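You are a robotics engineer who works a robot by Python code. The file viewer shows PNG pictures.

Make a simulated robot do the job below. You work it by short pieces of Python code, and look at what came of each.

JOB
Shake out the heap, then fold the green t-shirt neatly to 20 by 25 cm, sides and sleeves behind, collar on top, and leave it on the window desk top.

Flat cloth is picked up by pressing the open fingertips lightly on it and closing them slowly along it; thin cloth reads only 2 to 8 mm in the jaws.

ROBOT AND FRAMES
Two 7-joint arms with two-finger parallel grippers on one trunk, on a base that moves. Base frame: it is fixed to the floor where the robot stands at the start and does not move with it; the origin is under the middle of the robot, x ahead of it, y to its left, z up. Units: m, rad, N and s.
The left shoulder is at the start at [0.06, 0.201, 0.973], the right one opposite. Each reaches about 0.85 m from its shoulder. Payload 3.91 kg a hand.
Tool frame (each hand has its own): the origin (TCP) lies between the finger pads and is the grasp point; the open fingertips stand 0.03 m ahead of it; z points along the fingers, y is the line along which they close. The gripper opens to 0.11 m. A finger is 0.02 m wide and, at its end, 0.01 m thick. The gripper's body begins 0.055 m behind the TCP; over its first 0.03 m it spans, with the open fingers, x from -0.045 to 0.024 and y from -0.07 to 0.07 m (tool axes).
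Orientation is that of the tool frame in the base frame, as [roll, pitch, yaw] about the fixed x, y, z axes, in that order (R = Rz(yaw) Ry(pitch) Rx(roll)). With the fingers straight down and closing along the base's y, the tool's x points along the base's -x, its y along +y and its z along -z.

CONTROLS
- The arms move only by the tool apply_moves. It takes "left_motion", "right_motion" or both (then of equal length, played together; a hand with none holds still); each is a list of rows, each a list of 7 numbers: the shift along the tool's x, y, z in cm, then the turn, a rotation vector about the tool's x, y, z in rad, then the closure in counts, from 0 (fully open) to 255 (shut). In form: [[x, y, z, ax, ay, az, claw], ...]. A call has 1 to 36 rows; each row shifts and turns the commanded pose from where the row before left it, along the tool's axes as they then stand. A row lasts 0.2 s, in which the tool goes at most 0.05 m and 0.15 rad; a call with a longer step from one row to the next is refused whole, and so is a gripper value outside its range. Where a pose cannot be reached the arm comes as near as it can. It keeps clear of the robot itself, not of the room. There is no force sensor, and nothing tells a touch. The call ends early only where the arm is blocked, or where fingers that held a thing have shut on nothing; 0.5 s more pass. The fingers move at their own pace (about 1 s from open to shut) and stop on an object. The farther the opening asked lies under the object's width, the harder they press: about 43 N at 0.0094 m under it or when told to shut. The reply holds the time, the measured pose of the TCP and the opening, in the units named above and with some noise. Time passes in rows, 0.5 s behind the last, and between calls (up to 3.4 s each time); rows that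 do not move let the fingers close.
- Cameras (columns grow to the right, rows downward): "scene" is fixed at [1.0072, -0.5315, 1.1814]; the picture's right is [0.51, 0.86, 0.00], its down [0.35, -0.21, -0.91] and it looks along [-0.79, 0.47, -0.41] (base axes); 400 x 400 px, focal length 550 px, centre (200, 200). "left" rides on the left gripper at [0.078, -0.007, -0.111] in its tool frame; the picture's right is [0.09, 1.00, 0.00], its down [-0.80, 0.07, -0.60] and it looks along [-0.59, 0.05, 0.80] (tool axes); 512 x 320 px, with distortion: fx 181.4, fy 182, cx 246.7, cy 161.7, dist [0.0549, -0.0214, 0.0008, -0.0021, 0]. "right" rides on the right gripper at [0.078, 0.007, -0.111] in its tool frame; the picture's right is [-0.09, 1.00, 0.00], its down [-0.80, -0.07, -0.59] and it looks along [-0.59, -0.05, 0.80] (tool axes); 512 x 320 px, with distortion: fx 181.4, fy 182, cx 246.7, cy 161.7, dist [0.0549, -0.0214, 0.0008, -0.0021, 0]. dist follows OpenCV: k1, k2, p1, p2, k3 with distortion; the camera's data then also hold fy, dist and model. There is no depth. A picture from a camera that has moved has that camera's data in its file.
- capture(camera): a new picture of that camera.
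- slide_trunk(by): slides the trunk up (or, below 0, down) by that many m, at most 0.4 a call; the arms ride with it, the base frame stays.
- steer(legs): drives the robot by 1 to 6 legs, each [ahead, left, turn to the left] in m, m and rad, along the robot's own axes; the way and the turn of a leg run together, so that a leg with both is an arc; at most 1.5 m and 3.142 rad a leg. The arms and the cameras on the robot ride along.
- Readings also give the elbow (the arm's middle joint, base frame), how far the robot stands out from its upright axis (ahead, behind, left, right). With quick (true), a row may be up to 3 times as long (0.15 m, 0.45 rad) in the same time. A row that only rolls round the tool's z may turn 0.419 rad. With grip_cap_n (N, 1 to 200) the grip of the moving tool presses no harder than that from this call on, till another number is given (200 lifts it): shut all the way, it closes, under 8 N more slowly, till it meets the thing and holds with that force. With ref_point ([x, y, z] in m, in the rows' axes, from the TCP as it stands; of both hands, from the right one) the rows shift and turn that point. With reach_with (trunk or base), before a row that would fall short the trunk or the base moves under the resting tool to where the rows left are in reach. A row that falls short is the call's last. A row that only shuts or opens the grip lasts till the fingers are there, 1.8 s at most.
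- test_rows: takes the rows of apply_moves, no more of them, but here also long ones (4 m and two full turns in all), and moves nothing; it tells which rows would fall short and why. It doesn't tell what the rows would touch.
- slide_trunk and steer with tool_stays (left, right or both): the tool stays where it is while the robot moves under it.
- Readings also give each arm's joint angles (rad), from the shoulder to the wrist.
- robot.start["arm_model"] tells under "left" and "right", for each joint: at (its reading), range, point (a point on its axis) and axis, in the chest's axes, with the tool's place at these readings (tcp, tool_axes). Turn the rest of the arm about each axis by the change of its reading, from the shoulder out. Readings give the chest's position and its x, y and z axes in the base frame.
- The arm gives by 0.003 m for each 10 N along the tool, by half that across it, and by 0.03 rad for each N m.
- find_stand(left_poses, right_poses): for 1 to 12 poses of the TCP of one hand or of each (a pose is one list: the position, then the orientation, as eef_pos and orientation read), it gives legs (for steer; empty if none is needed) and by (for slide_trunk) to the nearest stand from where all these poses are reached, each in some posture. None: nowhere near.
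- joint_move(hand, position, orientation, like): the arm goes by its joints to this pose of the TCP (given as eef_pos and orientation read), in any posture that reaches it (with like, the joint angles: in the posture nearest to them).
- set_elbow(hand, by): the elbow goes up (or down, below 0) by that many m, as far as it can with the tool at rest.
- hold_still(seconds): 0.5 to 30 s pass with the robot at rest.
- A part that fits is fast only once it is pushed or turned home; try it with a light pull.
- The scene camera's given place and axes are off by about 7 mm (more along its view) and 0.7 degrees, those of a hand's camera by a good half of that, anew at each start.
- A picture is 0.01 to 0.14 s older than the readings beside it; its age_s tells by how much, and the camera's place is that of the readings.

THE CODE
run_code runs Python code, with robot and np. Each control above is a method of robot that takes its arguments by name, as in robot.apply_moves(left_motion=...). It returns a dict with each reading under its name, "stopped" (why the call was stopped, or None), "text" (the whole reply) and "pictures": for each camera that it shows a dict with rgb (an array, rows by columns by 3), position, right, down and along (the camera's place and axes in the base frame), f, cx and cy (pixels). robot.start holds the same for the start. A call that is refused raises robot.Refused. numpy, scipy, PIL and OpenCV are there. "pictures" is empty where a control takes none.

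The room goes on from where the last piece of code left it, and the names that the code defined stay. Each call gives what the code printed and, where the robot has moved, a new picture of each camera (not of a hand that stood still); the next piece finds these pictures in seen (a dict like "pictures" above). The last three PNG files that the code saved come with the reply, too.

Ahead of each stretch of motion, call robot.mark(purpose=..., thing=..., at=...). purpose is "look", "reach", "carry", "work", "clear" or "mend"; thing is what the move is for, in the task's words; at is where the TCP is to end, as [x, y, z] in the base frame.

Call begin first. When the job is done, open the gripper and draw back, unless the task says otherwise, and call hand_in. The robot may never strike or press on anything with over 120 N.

Request:
begin()

```text
The code runs in /workdir/runs/start0.
clock: 0.0
left_eef_pos: [0.445, 0.0263, 0.9977]
left_orientation: [-3.142, -0.002, -3.142]
left_opening: 0.11
left_joint angles: [-0.634, 0.536, -0.101, 1.48, -0.255, 1.319, 0.63]
left_elbow: [0.199, 0.205, 1.281]
right_eef_pos: [0.3817, -0.3435, 1.0484]
right_orientation: [3.14, -0.002, -3.14]
right_opening: 0.11
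right_joint angles: [0.333, 0.035, 0.229, 1.616, -0.358, 1.461, -0.073]
right_elbow: [0.071, -0.321, 1.289]
trunk travel left (down, up): [-0.417, 0.173]
robot x, y, heading: [-0.0022, -0.0018, -0.002]
stands out: [0.5, 0.29, 0.3, 0.41]
chest position: [0.0015, -0.0007, 0.9725]
chest axes: [[1.0, 0.0, -0.0015], [0.0, 1.0, 0.0007], [0.0015, -0.0007, 1.0]]
at 0 s; pictures: scene, right, left
```

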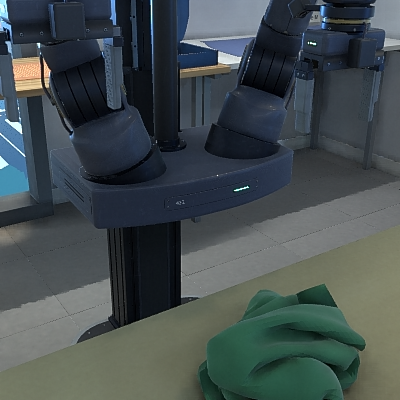

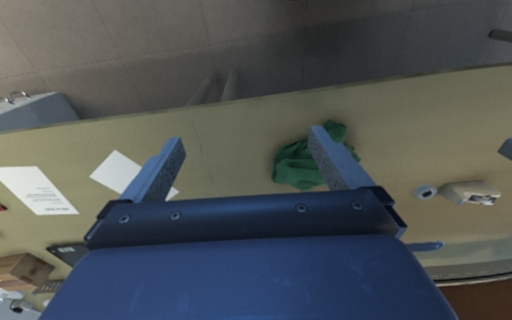

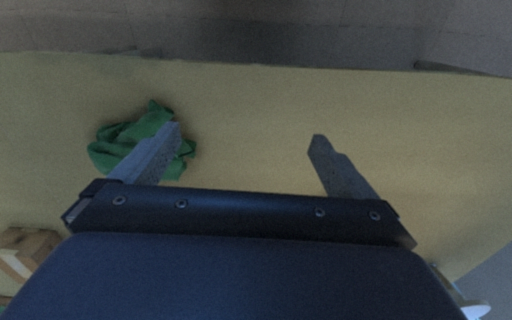

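```python
import numpy as np, cv2
from PIL import Image
s=robot.start
print(s.keys())
for k,v in s.items():
    if k not in('pictures','text'): print(k,v)
for c,p in s['pictures'].items():
    print(c,{k:v for k,v in p.items() if k!='rgb'})
    Image.fromarray(p['rgb']).resize((p['rgb'].shape[1]*3,p['rgb'].shape[0]*3),Image.LANCZOS).save(f'{c}.png')
print([m for m in dir(robot) if not m.startswith('_')])
```

```text
dict_keys(['stopped', 'text', 'clock', 'left_eef_pos', 'left_orientation', 'left_opening', 'left_joint angles', 'left_elbow', 'right_eef_pos', 'right_orientation', 'right_opening', 'right_joint angles', 'right_elbow', 'trunk travel left (down, up)', 'robot x, y, heading', 'stands out', 'chest position', 'chest axes', 'pictures', 'arm_model'])
stopped None
clock 0.0
left_eef_pos [0.445, 0.0263, 0.9977]
left_orientation [-3.142, -0.002, -3.142]
left_opening 0.11
left_joint angles [-0.634, 0.536, -0.101, 1.48, -0.255, 1.319, 0.63]
left_elbow [0.199, 0.205, 1.281]
right_eef_pos [0.3817, -0.3435, 1.0484]
right_orientation [3.14, -0.002, -3.14]
right_opening 0.11
right_joint angles [0.333, 0.035, 0.229, 1.616, -0.358, 1.461, -0.073]
right_elbow [0.071, -0.321, 1.289]
trunk travel left (down, up) [-0.417, 0.173]
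robot x, y, heading [-0.0022, -0.0018, -0.002]
stands out [0.5, 0.29, 0.3, 0.41]
chest position [0.0015, -0.0007, 0.9725]
chest axes [[1.0, 0.0, -0.0015], [0.0, 1.0, 0.0007], [0.0015, -0.0007, 1.0]]
arm_model {'left': {'at': [-0.63408, 0.53582, -0.1014, 1.48021, -0.25464, 1.32034, 0.62971], 'range': [[-2.25147, 2.25147], [-1.46608, 2.05949], [-2.56563, 2.56563], [0.03491, 2.6529], [-2.86234, 2.86234], [-2.00713, 2.00713], [-3.00197, 3.00197]], 'point': [[0.0588, 0.1468, -0.151], [0.0585, 0.2021, 0.0002], [0.1001, 0.2033, 0.0926], [0.1971, 0.206, 0.3084], [0.2753, 0.149, 0.2839], [0.4416, 0.0279, 0.2317], [0.4417, 0.0279, 0.1617]], 'axis': [[-0.0014, 0.3436, 0.9391], [0.5929, 0.7565, -0.2759], [-0.4099, -0.0114, -0.9121], [0.5197, 0.8188, -0.2438], [-0.7836, 0.5706, 0.2459], [0.5888, 0.8083, 0.0005], [-0.0019, 0.0008, 1.0]], 'slides': [False, False, False, False, False, False, False], 'tcp': [0.442, 0.0278, 0.0267], 'tool_axes': [[-1.0, -0.0003, -0.0019], [-0.0003, 1.0, -0.0008], [0.0019, -0.0008, -1.0]]}, 'right': {'at': [0.33336, 0.03421, 0.22811, 1.6167, -0.35727, 1.46084, -0.07313], 'range': [[-2.25147, 2.25147], [-1.46608, 2.05949], [-2.56563, 2.56563], [0.03491, 2.6529], [-2.86234, 2.86234], [-2.00713, 2.00713], [-3.00197, 3.00197]], 'point': [[0.0588, -0.1456, -0.1508], [0.0585, -0.2007, 0.0005], [0.0617, -0.2364, 0.0953], [0.069, -0.3198, 0.3166], [0.168, -0.3269, 0.3057], [0.3784, -0.342, 0.2827], [0.3784, -0.342, 0.2127]], 'axis': [[0.0014, 0.3422, -0.9396], [0.3268, 0.8879, 0.3239], [0.0309, -0.3525, 0.9353], [0.1047, 0.9317, 0.3477], [0.9916, -0.0709, -0.1086], [0.0714, 0.9975, 0.0], [0.0012, -0.0001, -1.0]], 'slides': [False, False, False, False, False, False, False], 'tcp': [0.3786, -0.342, 0.0777], 'tool_axes': [[-1.0, -0.0017, -0.0012], [-0.0017, 1.0, -0.0001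], [0.0012, -0.0001, -1.0]]}}
scene {'position': array([ 1.0072, -0.5315,  1.1814]), 'right': array([0.5097, 0.8604, 0.    ]), 'down': array([ 0.3522, -0.2087, -0.9124]), 'along': array([-0.785 ,  0.465 , -0.4094]), 'f': 549.5, 'cx': 200.0, 'cy': 200.0, 'age_s': 0.018}
right {'position': array([ 0.3042, -0.337 ,  1.1607]), 'right': array([0.0854, 0.9964, 0.0015]), 'down': array([ 0.8015, -0.0696,  0.594 ]), 'along': array([ 0.5919, -0.0495, -0.8045]), 'f': 181.4, 'cx': 246.7, 'cy': 161.7, 'fy': 182.0, 'dist': array([ 0.0549, -0.0214,  0.0008, -0.0021,  0.    ]), 'model': 'radial', 'age_s': 0.032}
left {'position': array([0.3665, 0.019 , 1.1089]), 'right': array([-8.90e-02,  9.96e-01,  6.00e-04]), 'down': array([0.8008, 0.0712, 0.5948]), 'along': array([ 0.5923,  0.0534, -0.8039]), 'f': 181.4, 'cx': 246.7, 'cy': 161.7, 'fy': 182.0, 'dist': array([ 0.0549, -0.0214,  0.0008, -0.0021,  0.    ]), 'model': 'radial', 'age_s': 0.018}
['Refused', 'start']
at 0 s; pictures: scene.png, right.png, left.png
```

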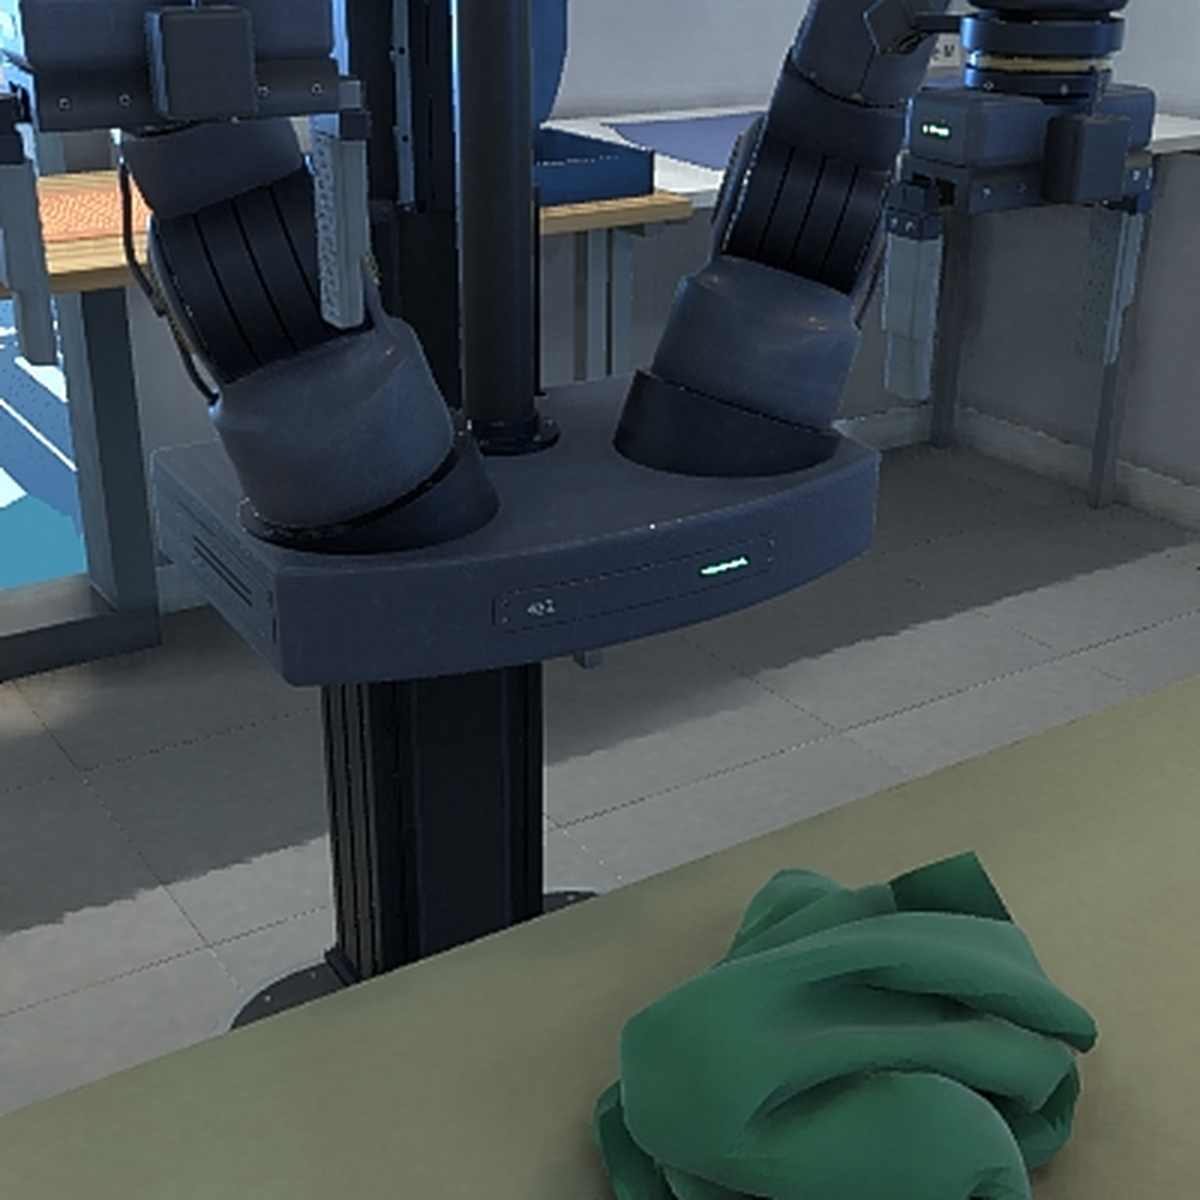

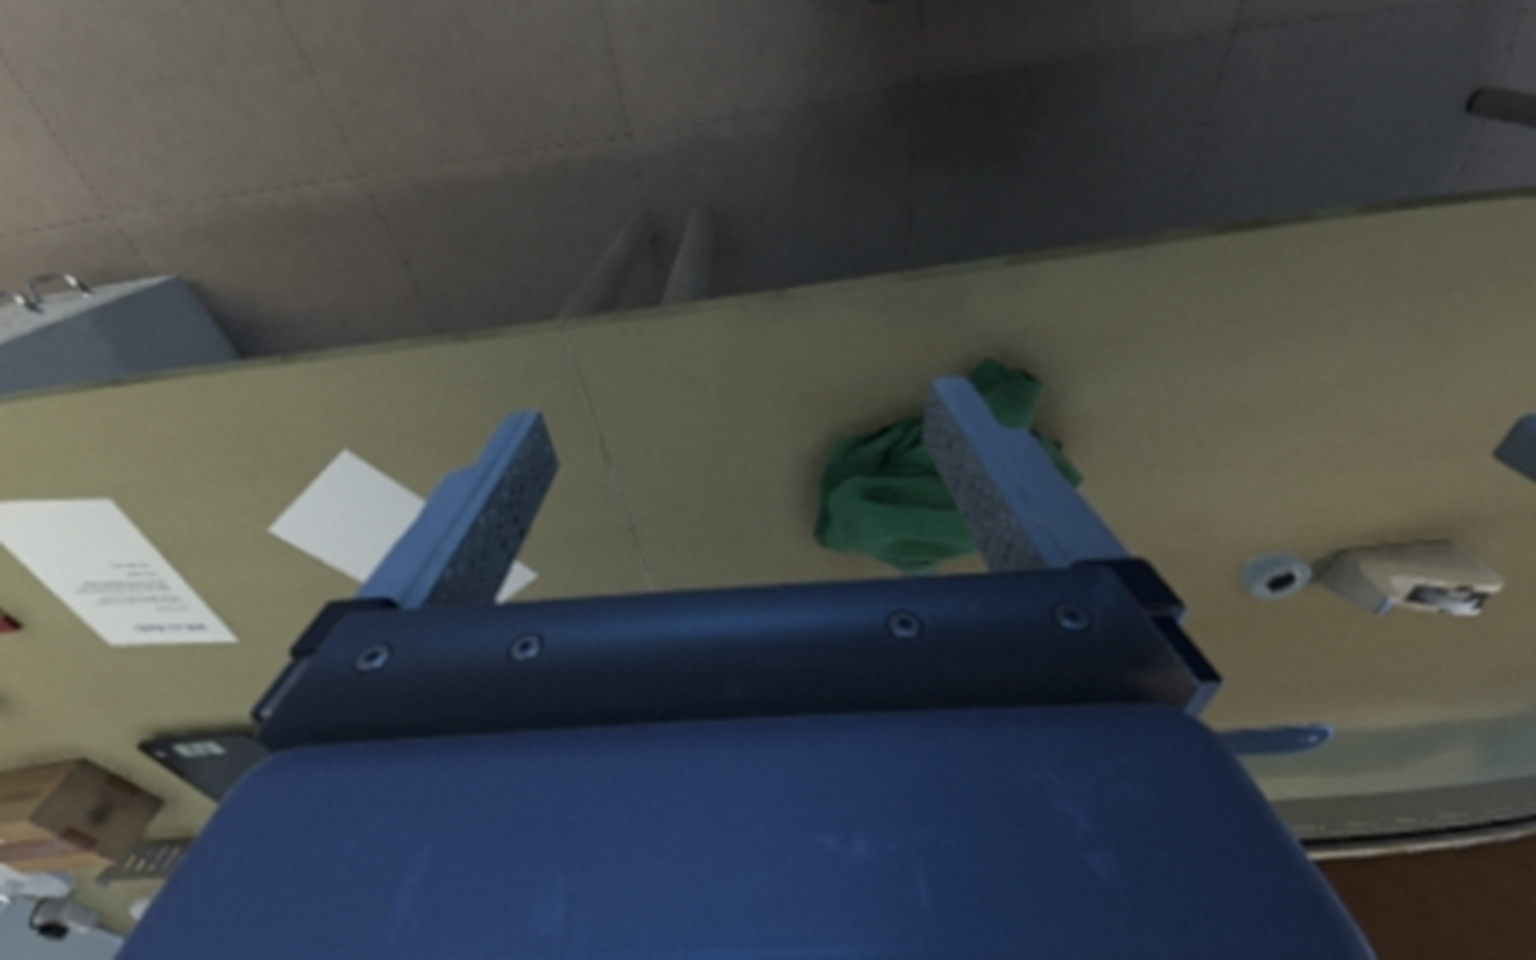

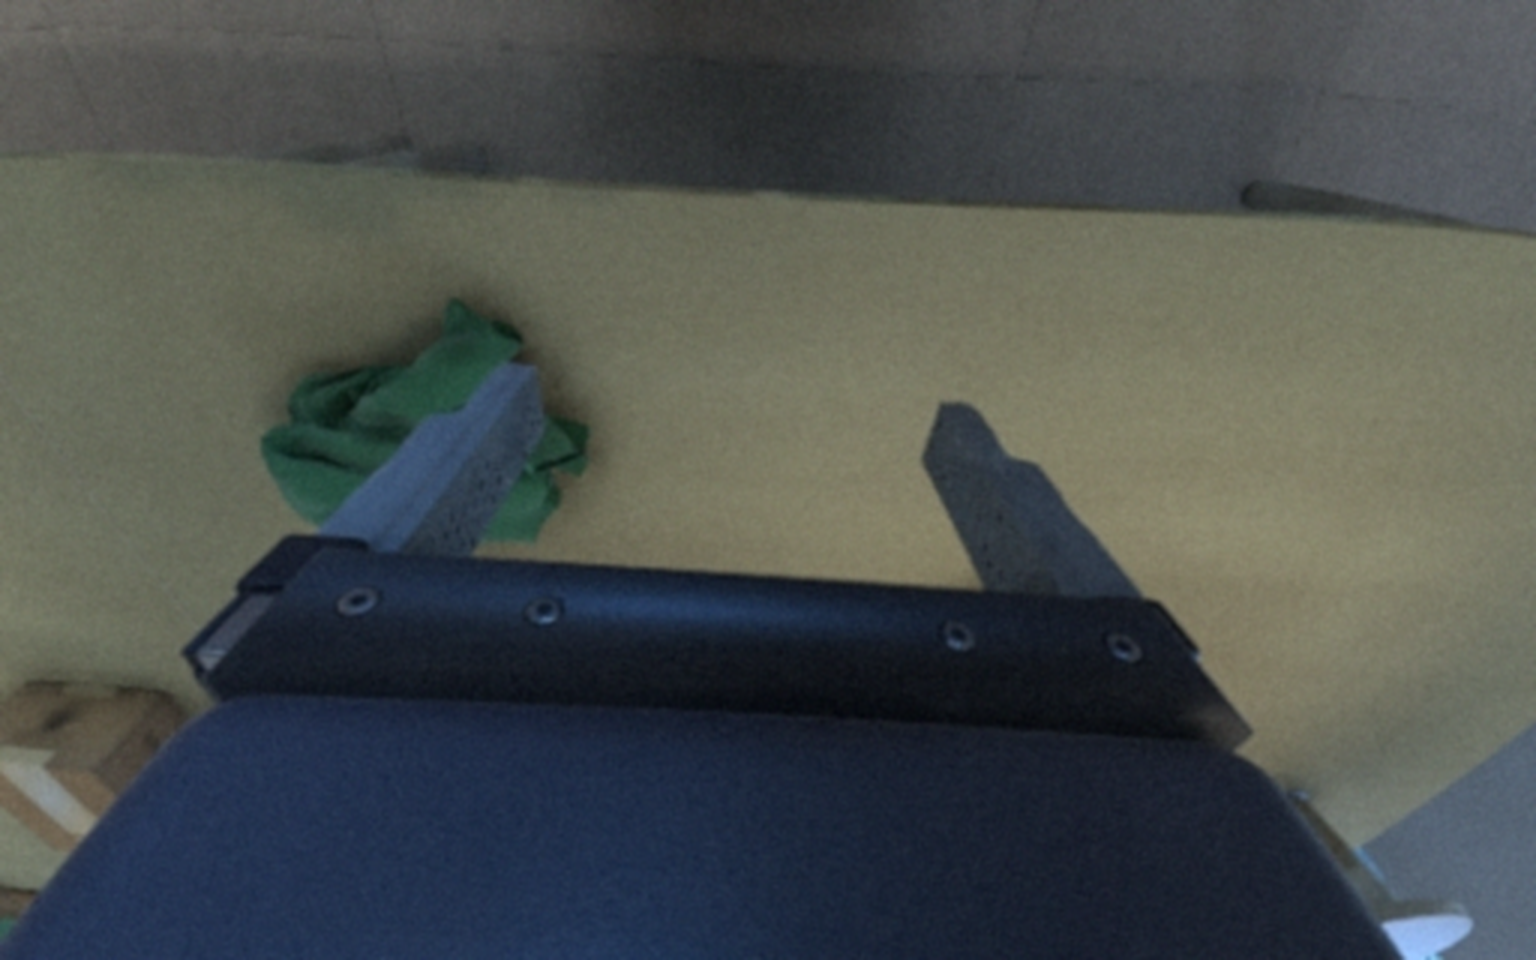

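```python
from scipy.spatial.transform import Rotation as Rot
from scipy.optimize import least_squares
def camR(p): return np.array([p['right'],p['down'],p['along']],float)
def Kmat(p): return np.array([[p['f'],0,p['cx']],[0,p.get('fy',p['f']),p['cy']],[0,0,1.]])
def dist(p): return np.array(p.get('dist',np.zeros(5)),float)
def proj(p,X):
    X=np.atleast_2d(X).astype(float); c=(X-p['position'])@camR(p).T
    z=np.maximum(c[:,2],1e-6); x=c[:,0]/z; y=c[:,1]/z
    k1,k2,p1,p2,k3=dist(p); r2=x*x+y*y
    f=1+k1*r2+k2*r2*r2+k3*r2**3
    xd=x*f+2*p1*x*y+p2*(r2+2*x*x); yd=y*f+p1*(r2+2*y*y)+2*p2*x*y
    uv=np.stack([xd*p['f']+p['cx'],yd*p.get('fy',p['f'])+p['cy']],1)
    bad=(c[:,2]<=0.01)|(r2>3.6)
    uv[bad]=-1e4
    return uv
def ray(p,uv):
    n=cv2.undistortPointsIter(np.array([[uv]],float),Kmat(p),dist(p),None,None,(3,100,1e-9))[0,0]
    d=camR(p).T@np.array([n[0],n[1],1]); return d/np.linalg.norm(d)
def onz(p,uv,z):
    d=ray(p,uv); t=(z-p['position'][2])/d[2]; return p['position']+t*d
def tri(*obs):
    A=np.zeros((3,3));b=np.zeros(3)
    for p,uv in obs:
        d=ray(p,uv);M=np.eye(3)-np.outer(d,d);A+=M;b+=M@p['position']
    X=np.linalg.solve(A,b)
    return X,[np.round(proj(p,X)[0]-uv,1) for p,uv in obs]
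np.set_printoptions(precision=4,suppress=True)
P0=s['pictures']
print(tri((P0['left'],(455/3,299/3)),(P0['right'],(988/3,359/3))))
print(tri((P0['left'],(455/3,299/3)),(P0['right'],(988/3,359/3)),(P0['scene'],(780/3,870/3))))
print(tri((P0['left'],(587/3,425/3)),(P0['scene'],(975/3,852/3))))
for z in (0.70,0.72,0.74,0.76,0.78):
    print(z)
    for c,pts in dict(scene=[(0,1112),(600,897),(1200,675)],left=[(100,153),(800,197),(1500,232)],right=[(50,397),(560,322),(1000,262),(1500,195)]).items():
        print('  ',c,[onz(P0[c],np.array(q)/3,z)[:2].round(3) for q in pts])
```

```text
(array([ 0.5   , -0.1543,  0.7481]), [array([-0. ,  0.2]), array([ 0. , -0.2])])
(array([ 0.4992, -0.1481,  0.7576]), [array([1.3, 1.7]), array([4.3, 0.9]), array([-8. ,  3.5])])
(array([ 0.5622, -0.0711,  0.7829]), [array([-1.5, -1.3]), array([ 3. , -0.2])])
0.7
   scene [array([ 0.409, -0.471]), array([ 0.402, -0.173]), array([0.384, 0.289])]
   left [array([ 0.445, -0.376]), array([0.427, 0.065]), array([0.405, 0.55 ])]
   right [array([ 0.49 , -0.978]), array([ 0.458, -0.504]), array([ 0.441, -0.139]), array([0.423, 0.228])]
0.72
   scene [array([ 0.434, -0.474]), array([ 0.427, -0.188]), array([0.41 , 0.255])]
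   left [array([ 0.441, -0.357]), array([0.424, 0.063]), array([0.403, 0.524])]
   right [array([ 0.482, -0.95 ]), array([ 0.451, -0.496]), array([ 0.435, -0.148]), array([0.418, 0.204])]
0.74
   scene [array([ 0.459, -0.476]), array([ 0.452, -0.203]), array([0.436, 0.221])]
   left [array([ 0.437, -0.337]), array([0.421, 0.06 ]), array([0.401, 0.498])]
   right [array([ 0.474, -0.923]), array([ 0.444, -0.489]), array([ 0.429, -0.156]), array([0.413, 0.179])]
0.76
   scene [array([ 0.483, -0.479]), array([ 0.477, -0.218]), array([0.462, 0.187])]
   left [array([ 0.434, -0.318]), array([0.418, 0.058]), array([0.399, 0.472])]
   right [array([ 0.466, -0.895]), array([ 0.438, -0.482]), array([ 0.423, -0.165]), array([0.407, 0.155])]
0.78
   scene [array([ 0.508, -0.481]), array([ 0.502, -0.233]), array([0.488, 0.153])]
   left [array([ 0.43 , -0.299]), array([0.415, 0.056]), array([0.398, 0.446])]
   right [array([ 0.458, -0.867]), array([ 0.431, -0.475]), array([ 0.417, -0.173]), array([0.402, 0.13 ])]
at 0 s; pictures: none, as the robot has not moved
```

```python
ZT=0.727
def ortho(p,z=None,xr=(0.3,1.3),yr=(-0.9,0.8),res=0.0015,grid=0.1,gain=1.0):
    z=ZT if z is None else z
    xs=np.arange(xr[1],xr[0],-res); ys=np.arange(yr[1],yr[0],-res)
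    X,Y=np.meshgrid(xs,ys,indexing='ij')
    uv=proj(p,np.stack([X.ravel(),Y.ravel(),np.full(X.size,z)],1)).reshape(*X.shape,2).astype(np.float32)
    im=cv2.remap(p['rgb'],uv[...,0],uv[...,1],cv2.INTER_CUBIC)
    im=np.clip(im.astype(float)*gain,0,255).astype(np.uint8)
    if grid:
        ov=im.copy()
        for x in np.arange(np.ceil(xr[0]/grid-1e-6)*grid,xr[1],grid):
            r=int(round((xr[1]-x)/res)); cv2.line(ov,(0,r),(im.shape[1],r),(255,255,255),1)
        for y in np.arange(np.ceil(yr[0]/grid-1e-6)*grid,yr[1],grid):
            c=int(round((yr[1]-y)/res)); cv2.line(ov,(c,0),(c,im.shape[0]),(255,255,255),1)
        im=cv2.addWeighted(ov,0.22,im,0.78,0)
        for x in np.arange(np.ceil(xr[0]/grid-1e-6)*grid,xr[1],grid):
            r=int(round((xr[1]-x)/res)); cv2.putText(im,f'{x:.2f}',(2,r-2),0,0.4,(255,255,0),1)
        for y in np.arange(np.ceil(yr[0]/grid-1e-6)*grid,yr[1],grid):
            c=int(round((yr[1]-y)/res)); cv2.putText(im,f'{y:.2f}',(c+2,12),0,0.4,(255,255,0),1)
    return im
def save(n,im): Image.fromarray(im).save(n+'.png')
for c in P0: save('o_'+c,ortho(P0[c],gain=1.3))
```

```text
at 0 s; pictures: o_scene.png, o_right.png, o_left.png
```

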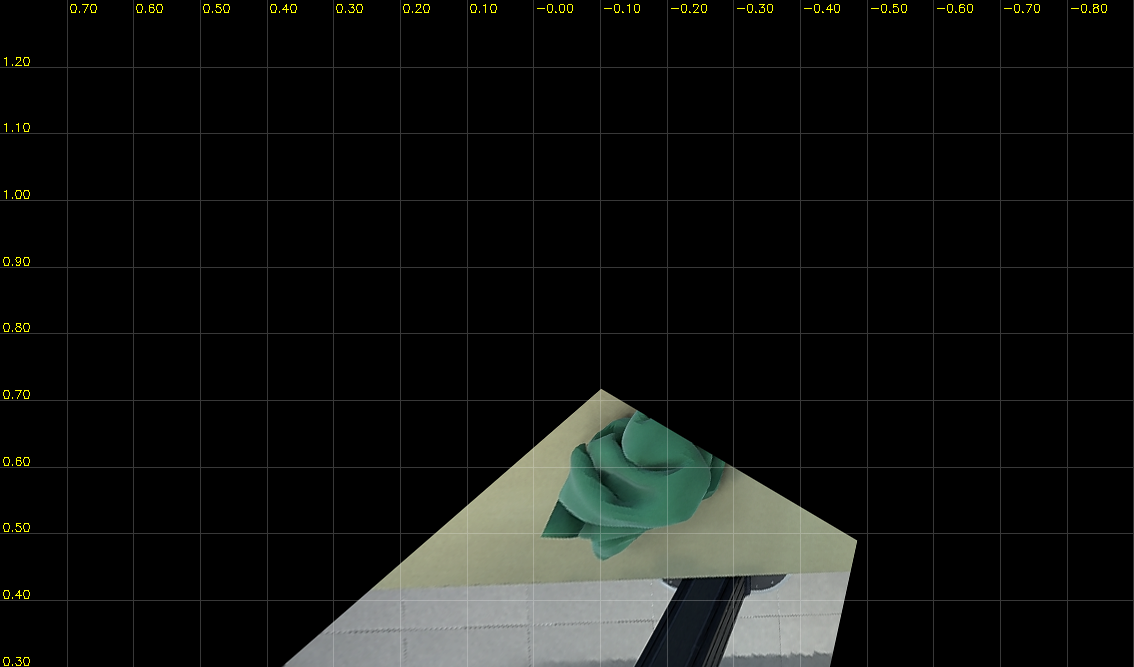

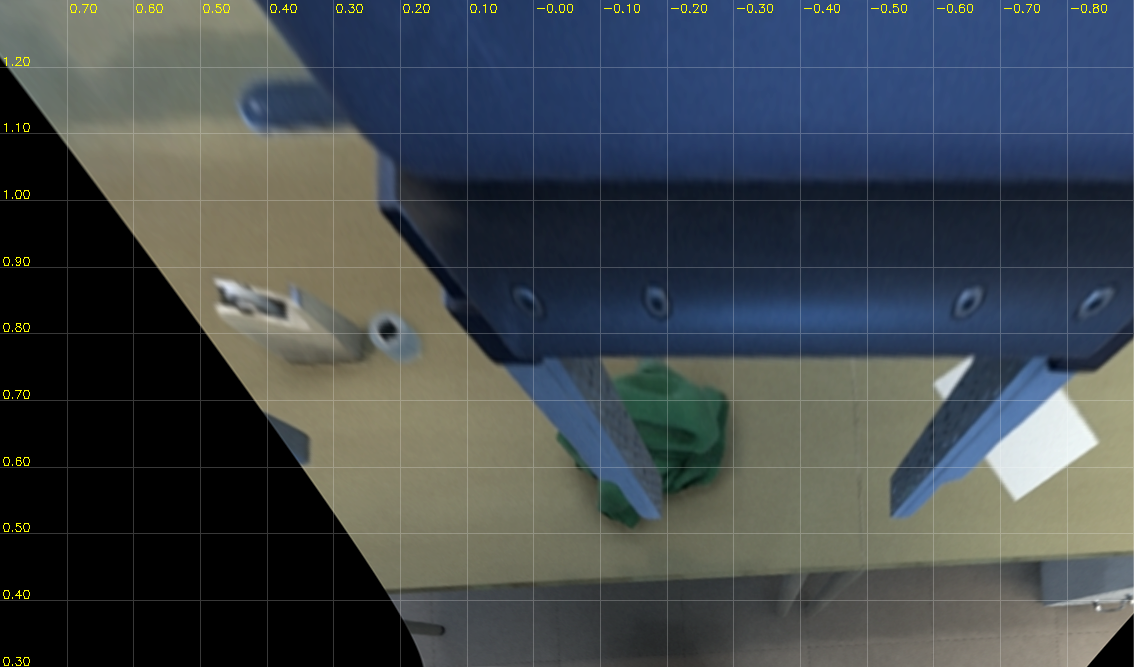

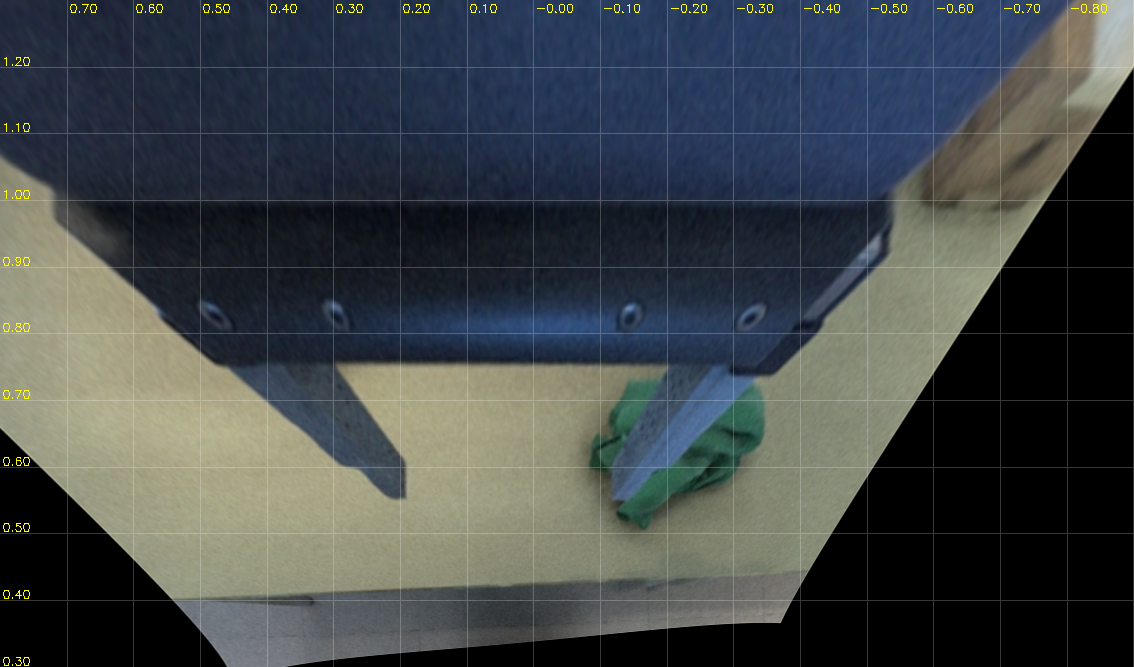

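```python
def cap(c,n=4):
    ps=[robot.capture(camera=c)['pictures'][c] for _ in range(n)]
    p=dict(ps[-1]); p['rgb']=np.mean([q['rgb'].astype(float) for q in ps],0).round().astype(np.uint8)
    for k in('position','right','down','along'): p[k]=np.mean([q[k] for q in ps],0)
    return p
def crop(p,x0,y0,x1,y1,k=5,gain=1.0,gamma=0.75,ticks=20):
    im=p['rgb'][y0:y1,x0:x1]
    im=cv2.resize(im,None,fx=k,fy=k,interpolation=cv2.INTER_CUBIC)
    im=(255*np.clip(im/255.*gain,0,1)**gamma).astype(np.uint8).copy()
    if ticks:
        for u in range((x0//ticks+1)*ticks,x1,ticks):
            c=int((u-x0+.5)*k); cv2.line(im,(c,0),(c,6),(255,255,0),1); cv2.putText(im,str(u),(c-10,18),0,0.4,(255,255,0),1)
        for v in range((y0//ticks+1)*ticks,y1,ticks):
            r=int((v-y0+.5)*k); cv2.line(im,(0,r),(6,r),(255,255,0),1); cv2.putText(im,str(v),(8,r+4),0,0.4,(255,255,0),1)
    return im
C={c:cap(c) for c in('scene','left','right')}
save('a',crop(C['scene'],180,260,390,400,5,1.3))
save('b',crop(C['left'],70,85,215,195,7,1.5))
save('c',crop(C['right'],255,105,375,205,8,1.5))
print(robot.capture(camera='scene')['text'])
```

```text
taken
at 0 s; pictures: a.png, b.png, c.png
```

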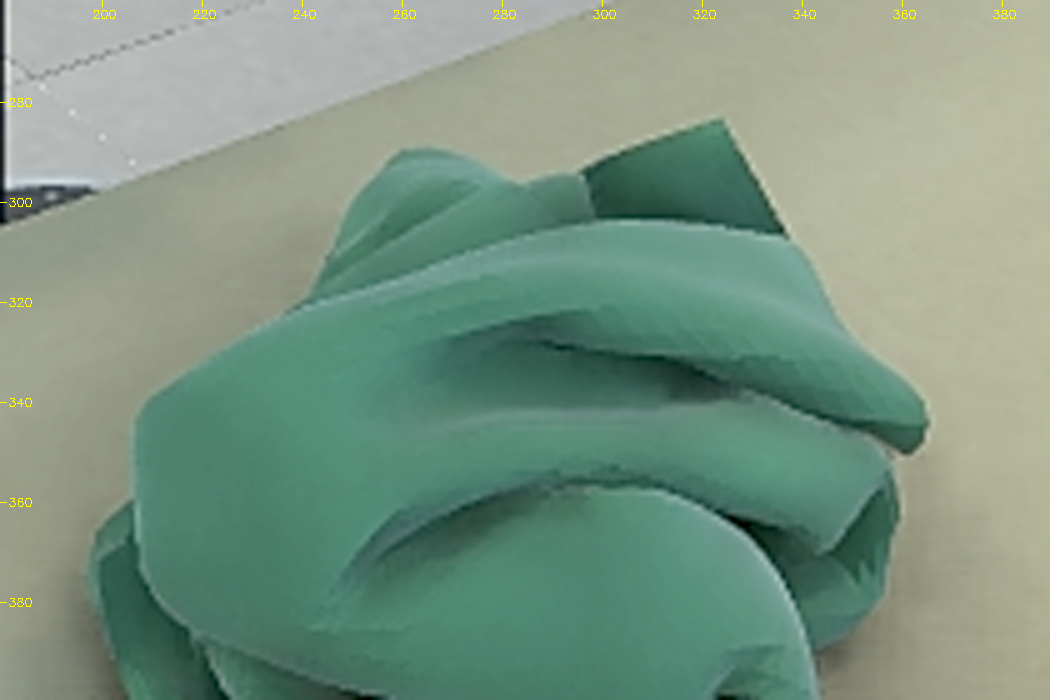

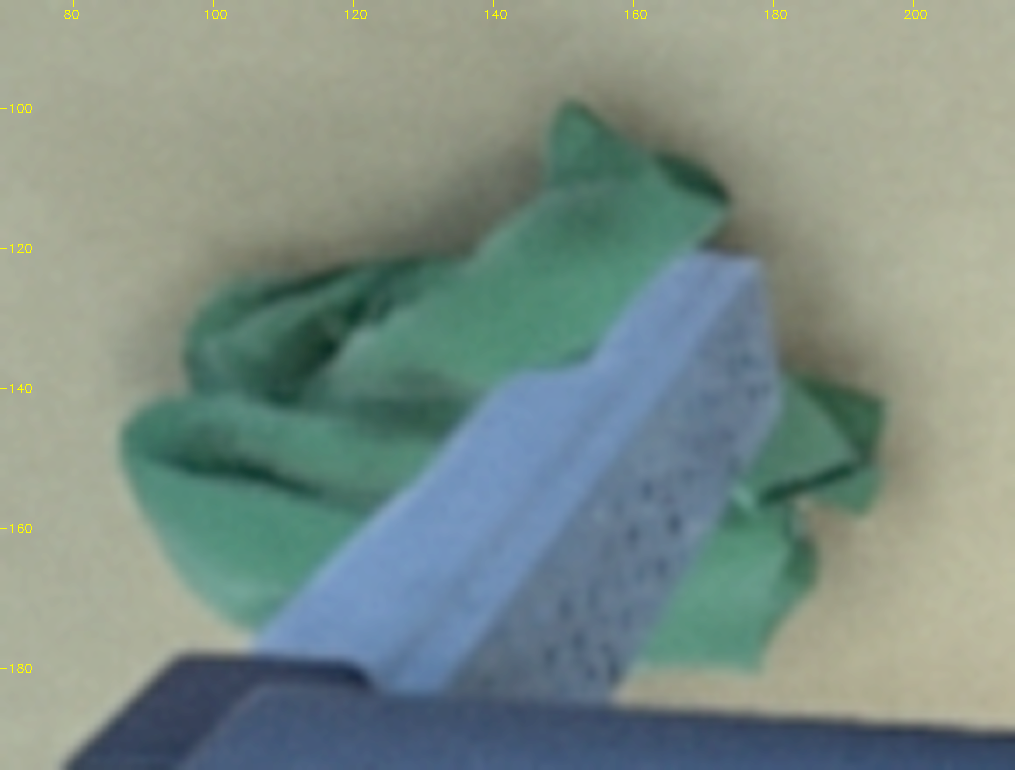

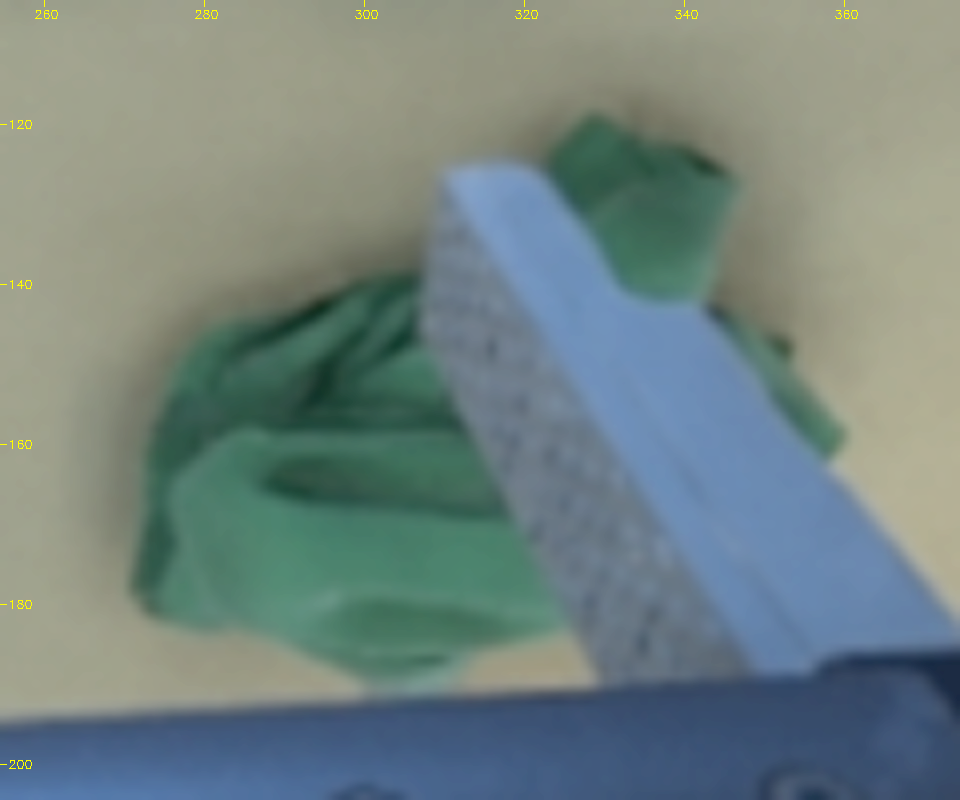

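```python
from scipy.spatial.transform import Slerp
from scipy.interpolate import PchipInterpolator, CubicSpline
R0=Rot.from_matrix(np.diag([-1.,1,-1]))
def ori(yaw=0,tilt=0,spin=0):
    # fingers lean by tilt toward heading yaw; spin about the fingers (deg)
    return Rot.from_euler('z',yaw,degrees=True)*Rot.from_euler('y',-tilt,degrees=True)*R0*Rot.from_euler('z',-spin,degrees=True)
def claw(w): return float(np.clip(255*(1-w/0.11),0,255))
S={}; CMD={}
def upd(r,sync=None):
    S.update({k:v for k,v in r.items() if k not in('pictures',)})
def meas(h): return np.array(S[h+'_eef_pos'],float),Rot.from_euler('xyz',S[h+'_orientation'])
def sync(h):
    p,R=meas(h); CMD[h]=[p,R,CMD[h][2] if h in CMD else 0.]
upd(s); sync('left'); sync('right')
def status():
    for h in('left','right'):
        p,R=meas(h); print(h,p,'cmd-meas',(CMD[h][0]-p).round(4),'dR',round((CMD[h][1].inv()*R).magnitude(),3),'open',S[h+'_opening'],'q',S[h+'_joint angles'])
    print('t',S['clock'],'stopped',S['stopped'],'base',S['robot x, y, heading'],'chest',S['chest position'])
def dense(h,wps,start=None,m=400):
    # wps: (pos,R or None,opening or None); smooth through the waypoints
    p,R,c=start or CMD[h]; Ps=[np.array(p,float)];Rs=[R];Cs=[c]
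    for w in wps:
        w=list(w)+[None]*(3-len(w))
        Ps.append(Ps[-1] if w[0] is None else np.array(w[0],float)); Rs.append(Rs[-1] if w[1] is None else w[1]); Cs.append(Cs[-1] if w[2] is None else claw(w[2]))
    return np.array(Ps),Rot.concatenate(Rs),np.array(Cs)
def plan(left=None,right=None,v=0.2,w=0.6,n=None,ease=True,start=None):
    H={h:dense(h,x,start and start[h]) for h,x in(('left',left),('right',right)) if x}
    k=len(next(iter(H.values()))[0]); assert all(len(a[0])==k for a in H.values())
    T=[0]
    for i in range(k-1):
        T.append(T[-1]+max([0.05]+[max(np.linalg.norm(P[i+1]-P[i])/v,(R[i].inv()*R[i+1]).magnitude()/w) for P,R,C in H.values()]))
    T=np.array(T); N=n or max(1,int(np.ceil(T[-1]/0.2+(1 if ease else 0))))
    while True:
        if ease and N>=4:
            ww=np.ones(N); ww[0]=ww[-1]=0.5
        else: ww=np.ones(N)
        t=np.minimum(np.cumsum(ww)/ww.sum()*T[-1],T[-1])
        out={}
        for h,(P,R,C) in H.items():
            pp=PchipInterpolator(T,P)(t) if k>2 else np.array([np.interp(t,T,P[:,j]) for j in range(3)]).T
            rr=Slerp(T,R)(t); cc=np.interp(t,T,C)
            out[h]=[(pp[i],rr[i],cc[i]) for i in range(N)]
        rows={h:torows(h,x,start and start[h]) for h,x in out.items()}
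        if all(np.linalg.norm(np.array(r)[:,:3],axis=1).max()<4.95 and np.linalg.norm(np.array(r)[:,3:6],axis=1).max()<0.148 for r in rows.values()): return out
        N+=1
def torows(h,poses,start=None):
    p,R,c=start or CMD[h]; rows=[]
    for q,Q,cc in poses:
        rows.append([*map(float,R.inv().apply(q-p)*100),*map(float,(R.inv()*Q).as_rotvec()),int(round(cc))]); p,R=q,Q
    return rows
def test(pl):
    r=robot.test_rows(**{h+'_motion':torows(h,x) for h,x in pl.items()}); print(r['text']); return r
def run(pl,show=True,**kw):
    N=len(next(iter(pl.values())))
    for i in range(0,N,36):
        r=robot.apply_moves(**{h+'_motion':torows(h,x[i:i+36]) for h,x in pl.items()},**kw); upd(r)
        for h,x in pl.items(): CMD[h]=list(x[i:i+36][-1])
        if r['stopped'] or any(np.linalg.norm(CMD[h][0]-meas(h)[0])>0.015 for h in pl):
            print('!!',r['text']); status()
            for h in pl: sync(h)
            raise RuntimeError('stopped')
    if show: status()
    return r
def mark(p,t,at): robot.mark(purpose=p,thing=t,at=[float(a) for a in at])
mark('reach','green t-shirt heap',[0.54,-0.12,0.92])
pl=plan(left=[([0.54,-0.12,0.93],ori(0,0),0.11)])
test(pl); r=run(pl); print(r['text'])
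L1=cap('left'); save('a',crop(L1,130,20,370,200,5,1.5))
```

```text
every row is in reach
left [ 0.5388 -0.1192  0.9309] cmd-meas [ 0.0012 -0.0008 -0.0009] dR 0.003 open 0.11 q [-0.67, 1.108, -0.073, 0.81, -0.218, 1.438, 0.682]
right [ 0.3819 -0.344   1.0485] cmd-meas [-0.0002  0.0005 -0.0001] dR 0.001 open 0.11 q [0.333, 0.035, 0.229, 1.616, -0.356, 1.463, -0.073]
t 2.3 stopped None base [-0.0022, -0.0018, -0.002] chest [0.0018, -0.0011, 0.9725]
clock: 2.3
left_eef_pos: [0.5388, -0.1192, 0.9309]
left_orientation: [3.14, -0.002, -3.142]
left_opening: 0.11
left_joint angles: [-0.67, 1.108, -0.073, 0.81, -0.218, 1.438, 0.682]
left_elbow: [0.297, 0.077, 1.179]
right_eef_pos: [0.3819, -0.344, 1.0485]
right_orientation: [3.14, -0.003, -3.14]
right_opening: 0.11
right_joint angles: [0.333, 0.035, 0.229, 1.616, -0.356, 1.463, -0.073]
right_elbow: [0.071, -0.321, 1.289]
left joints allow a turn about the tool's z of: [3.84, -2.618]
trunk travel left (down, up): [-0.417, 0.173]
robot x, y, heading: [-0.0022, -0.0018, -0.002]
stands out: [0.59, 0.29, 0.3, 0.42]
chest position: [0.0018, -0.0011, 0.9725]
chest axes: [[1.0, 0.0, -0.0018], [0.0, 1.0, 0.0012], [0.0018, -0.0012, 1.0]]
at 2 s; pictures: scene, left, a.png
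```

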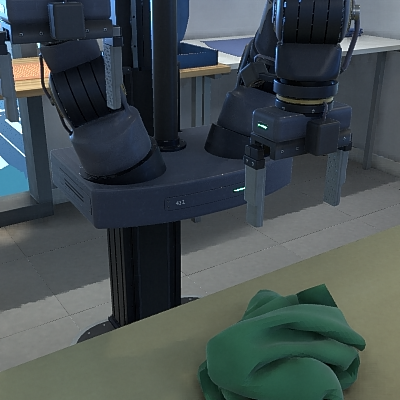

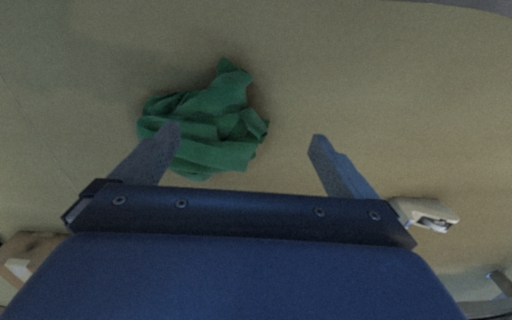

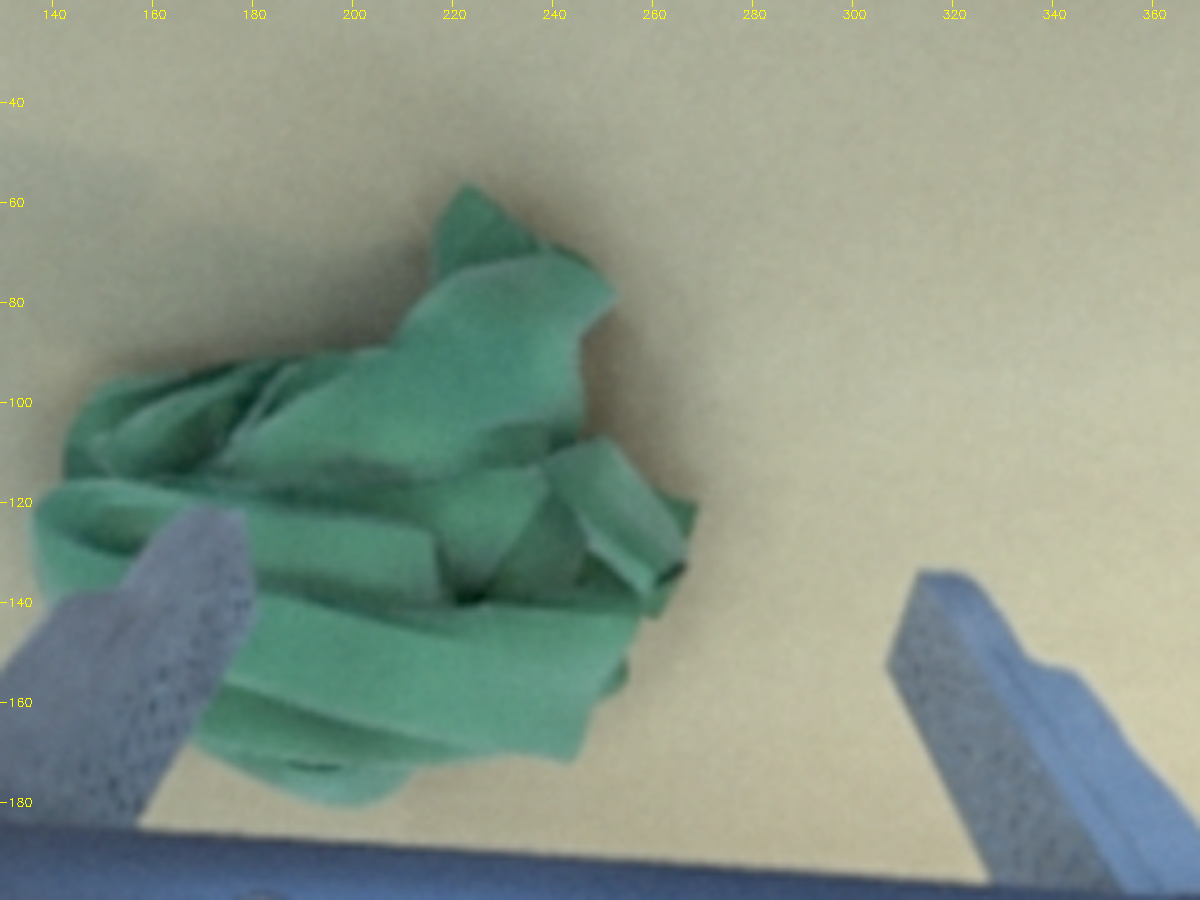

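```python
print(tri((L1,(223,57)),(C['left'],(151,99)),(C['right'],(329,118.5))))
print(tri((L1,(252,78)),(C['left'],(173,113)),(C['right'],(346.5,127))))
print(tri((L1,(269,120)),(C['left'],(195.5,142))))
print(tri((L1,(259,138)),(C['left'],(178,157)),(C['scene'],(324,283.5))))
print(tri((L1,(245,171)),(C['left'],(178,180)),(C['scene'],(364,347))))
sc=C['scene']
f=lambda a:np.r_[proj(sc,[a[0],-a[1],a[2]])[0]-(290/3,572/3),proj(sc,[a[0],a[1],a[2]])[0]-(880/3,450/3),proj(sc,[a[0],-a[1],a[3]])[0]-(290/3,685/3)]
o=least_squares(f,[0.2,0.2,0.8,0.75]);print(o.x,o.fun)
print(onz(sc,(650/3,527/3),o.x[2]))
print(onz(C['right'],(650/3,215/3),0),onz(C['right'],(700/3,210/3),0),onz(C['right'],(1475/3,103/3),0))
print(onz(L1,(400,210),ZT),onz(L1,(440,230),ZT))
save('a',ortho(L1,gain=1.5))
```

```text
(array([ 0.4985, -0.1555,  0.7473]), [array([ 0.2, -0.4]), array([ 0. , -0.1]), array([-0.1,  0.3])])
(array([ 0.5193, -0.1138,  0.757 ]), [array([-0.6, -0.5]), array([0.4, 0.2]), array([0.2, 0.1])])
(array([ 0.5833, -0.0769,  0.7532]), [array([0.1, 0.4]), array([-0.1, -0.3])])
(array([ 0.5872, -0.0993,  0.8079]), [array([-1.8, -0.8]), array([-0.1, -0.6]), array([ 2.8, -0.9])])
(array([ 0.675 , -0.1159,  0.7795]), [array([-3.2, -0.3]), array([ 1.3, -0.9]), array([ 3.2, -2.2])])
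[0.1248 0.2291 0.7888 0.714 ] [-1.483   0.6828 -0.1409 -0.6641  1.6483 -0.1401]
[0.1718 0.0009 0.7888]
[ 0.5018 -0.5255  0.    ] [ 0.501  -0.4286  0.    ] [0.4454 0.9423 0.    ]
[0.8118 0.3072 0.727 ] [0.8844 0.47   0.727 ]
at 2 s; pictures: a.png
```

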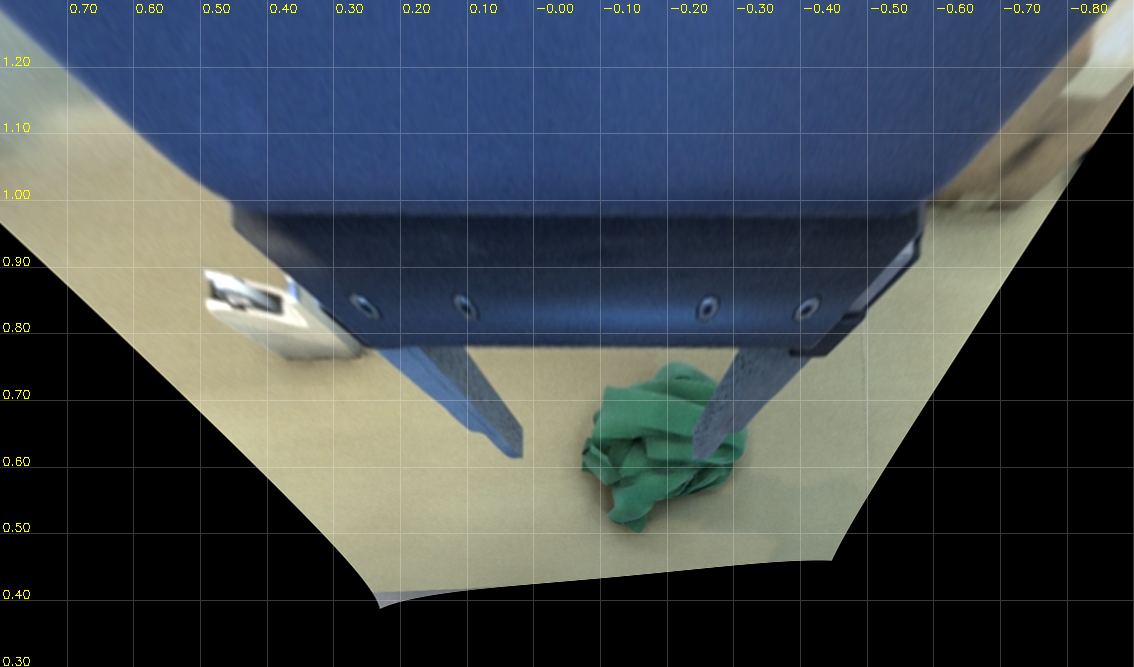

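```python
mark('reach','green t-shirt, free corner of the heap',[0.514,-0.137,0.768])
pl=plan(left=[([0.516,-0.137,0.83],ori(0,0),0.08),([0.514,-0.137,0.768],None,0.08)],v=0.13)
test(pl); r=run(pl)
```

```text
every row is in reach
left [ 0.5128 -0.136   0.7699] cmd-meas [ 0.0012 -0.001  -0.0019] dR 0.003 open 0.08 q [-0.658, 1.274, -0.091, 1.047, -0.229, 1.042, 0.761]
right [ 0.3818 -0.3439  1.0485] cmd-meas [-0.0001  0.0004 -0.0001] dR 0.0 open 0.11 q [0.333, 0.033, 0.229, 1.616, -0.356, 1.463, -0.073]
t 4.4 stopped None base [-0.0022, -0.0018, -0.002] chest [0.0016, -0.0012, 0.9726]
at 4 s; pictures: scene, left
```

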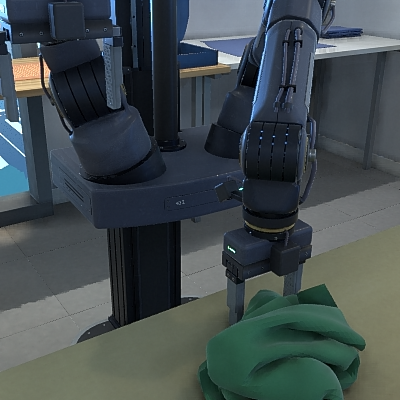

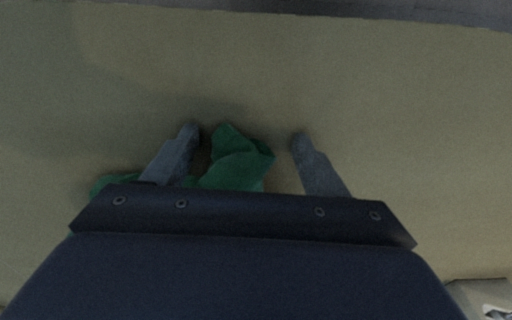

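```python
def grip(hs,w,n=6,extra=1,**kw):
    pl={}
    for h in hs:
        p,R,c=CMD[h]; pl[h]=[(p,R,x) for x in list(np.linspace(c,claw(w),n+1)[1:])+[claw(w)]*extra]
    return run(pl,**kw)
mark('reach','green t-shirt, free corner of the heap',CMD['left'][0])
grip(['left'],0,n=6,extra=1)
mark('work','green t-shirt, lift it out of the heap',[0.55,-0.13,1.15])
pl=plan(left=[([0.52,-0.137,0.87],ori(0,0)),([0.56,-0.13,1.15],ori(-25,35,25))],v=0.2)
test(pl); r=run(pl)
```

```text
left [ 0.5132 -0.1359  0.7698] cmd-meas [ 0.0008 -0.0011 -0.0018] dR 0.003 open 0.0043 q [-0.656, 1.271, -0.091, 1.052, -0.23, 1.033, 0.759]
right [ 0.3819 -0.344   1.0485] cmd-meas [-0.0002  0.0005 -0.0001] dR 0.001 open 0.11 q [0.333, 0.035, 0.229, 1.616, -0.356, 1.463, -0.073]
t 8.9 stopped None base [-0.0022, -0.0018, -0.002] chest [0.0017, -0.0012, 0.9725]
every row is in reach
left [ 0.5595 -0.1292  1.1513] cmd-meas [ 0.0005 -0.0008 -0.0013] dR 0.008 open 0.0043 q [-0.836, 0.771, -0.141, 0.841, -0.342, 1.178, 0.73]
right [ 0.3821 -0.3442  1.0483] cmd-meas [-0.0004  0.0007  0.0001] dR 0.001 open 0.11 q [0.333, 0.035, 0.229, 1.614, -0.358, 1.463, -0.073]
t 11.6 stopped None base [-0.0022, -0.0018, -0.002] chest [0.0017, -0.0011, 0.9725]
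at 12 s; pictures: scene, left
```

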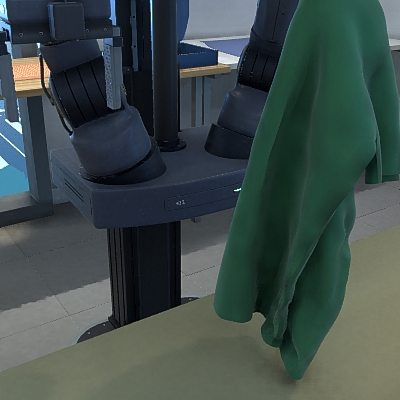

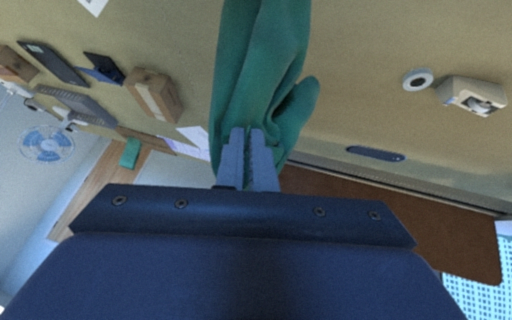

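```python
C={c:cap(c) for c in('scene','left','right')}
save('a',crop(C['scene'],190,0,400,400,3,1.4))
save('b',crop(C['left'],0,0,512,320,3,1.3,ticks=40))
save('c',crop(C['right'],256,0,512,320,4,1.4))
```

```text
at 15 s; pictures: a.png, b.png, c.png
```

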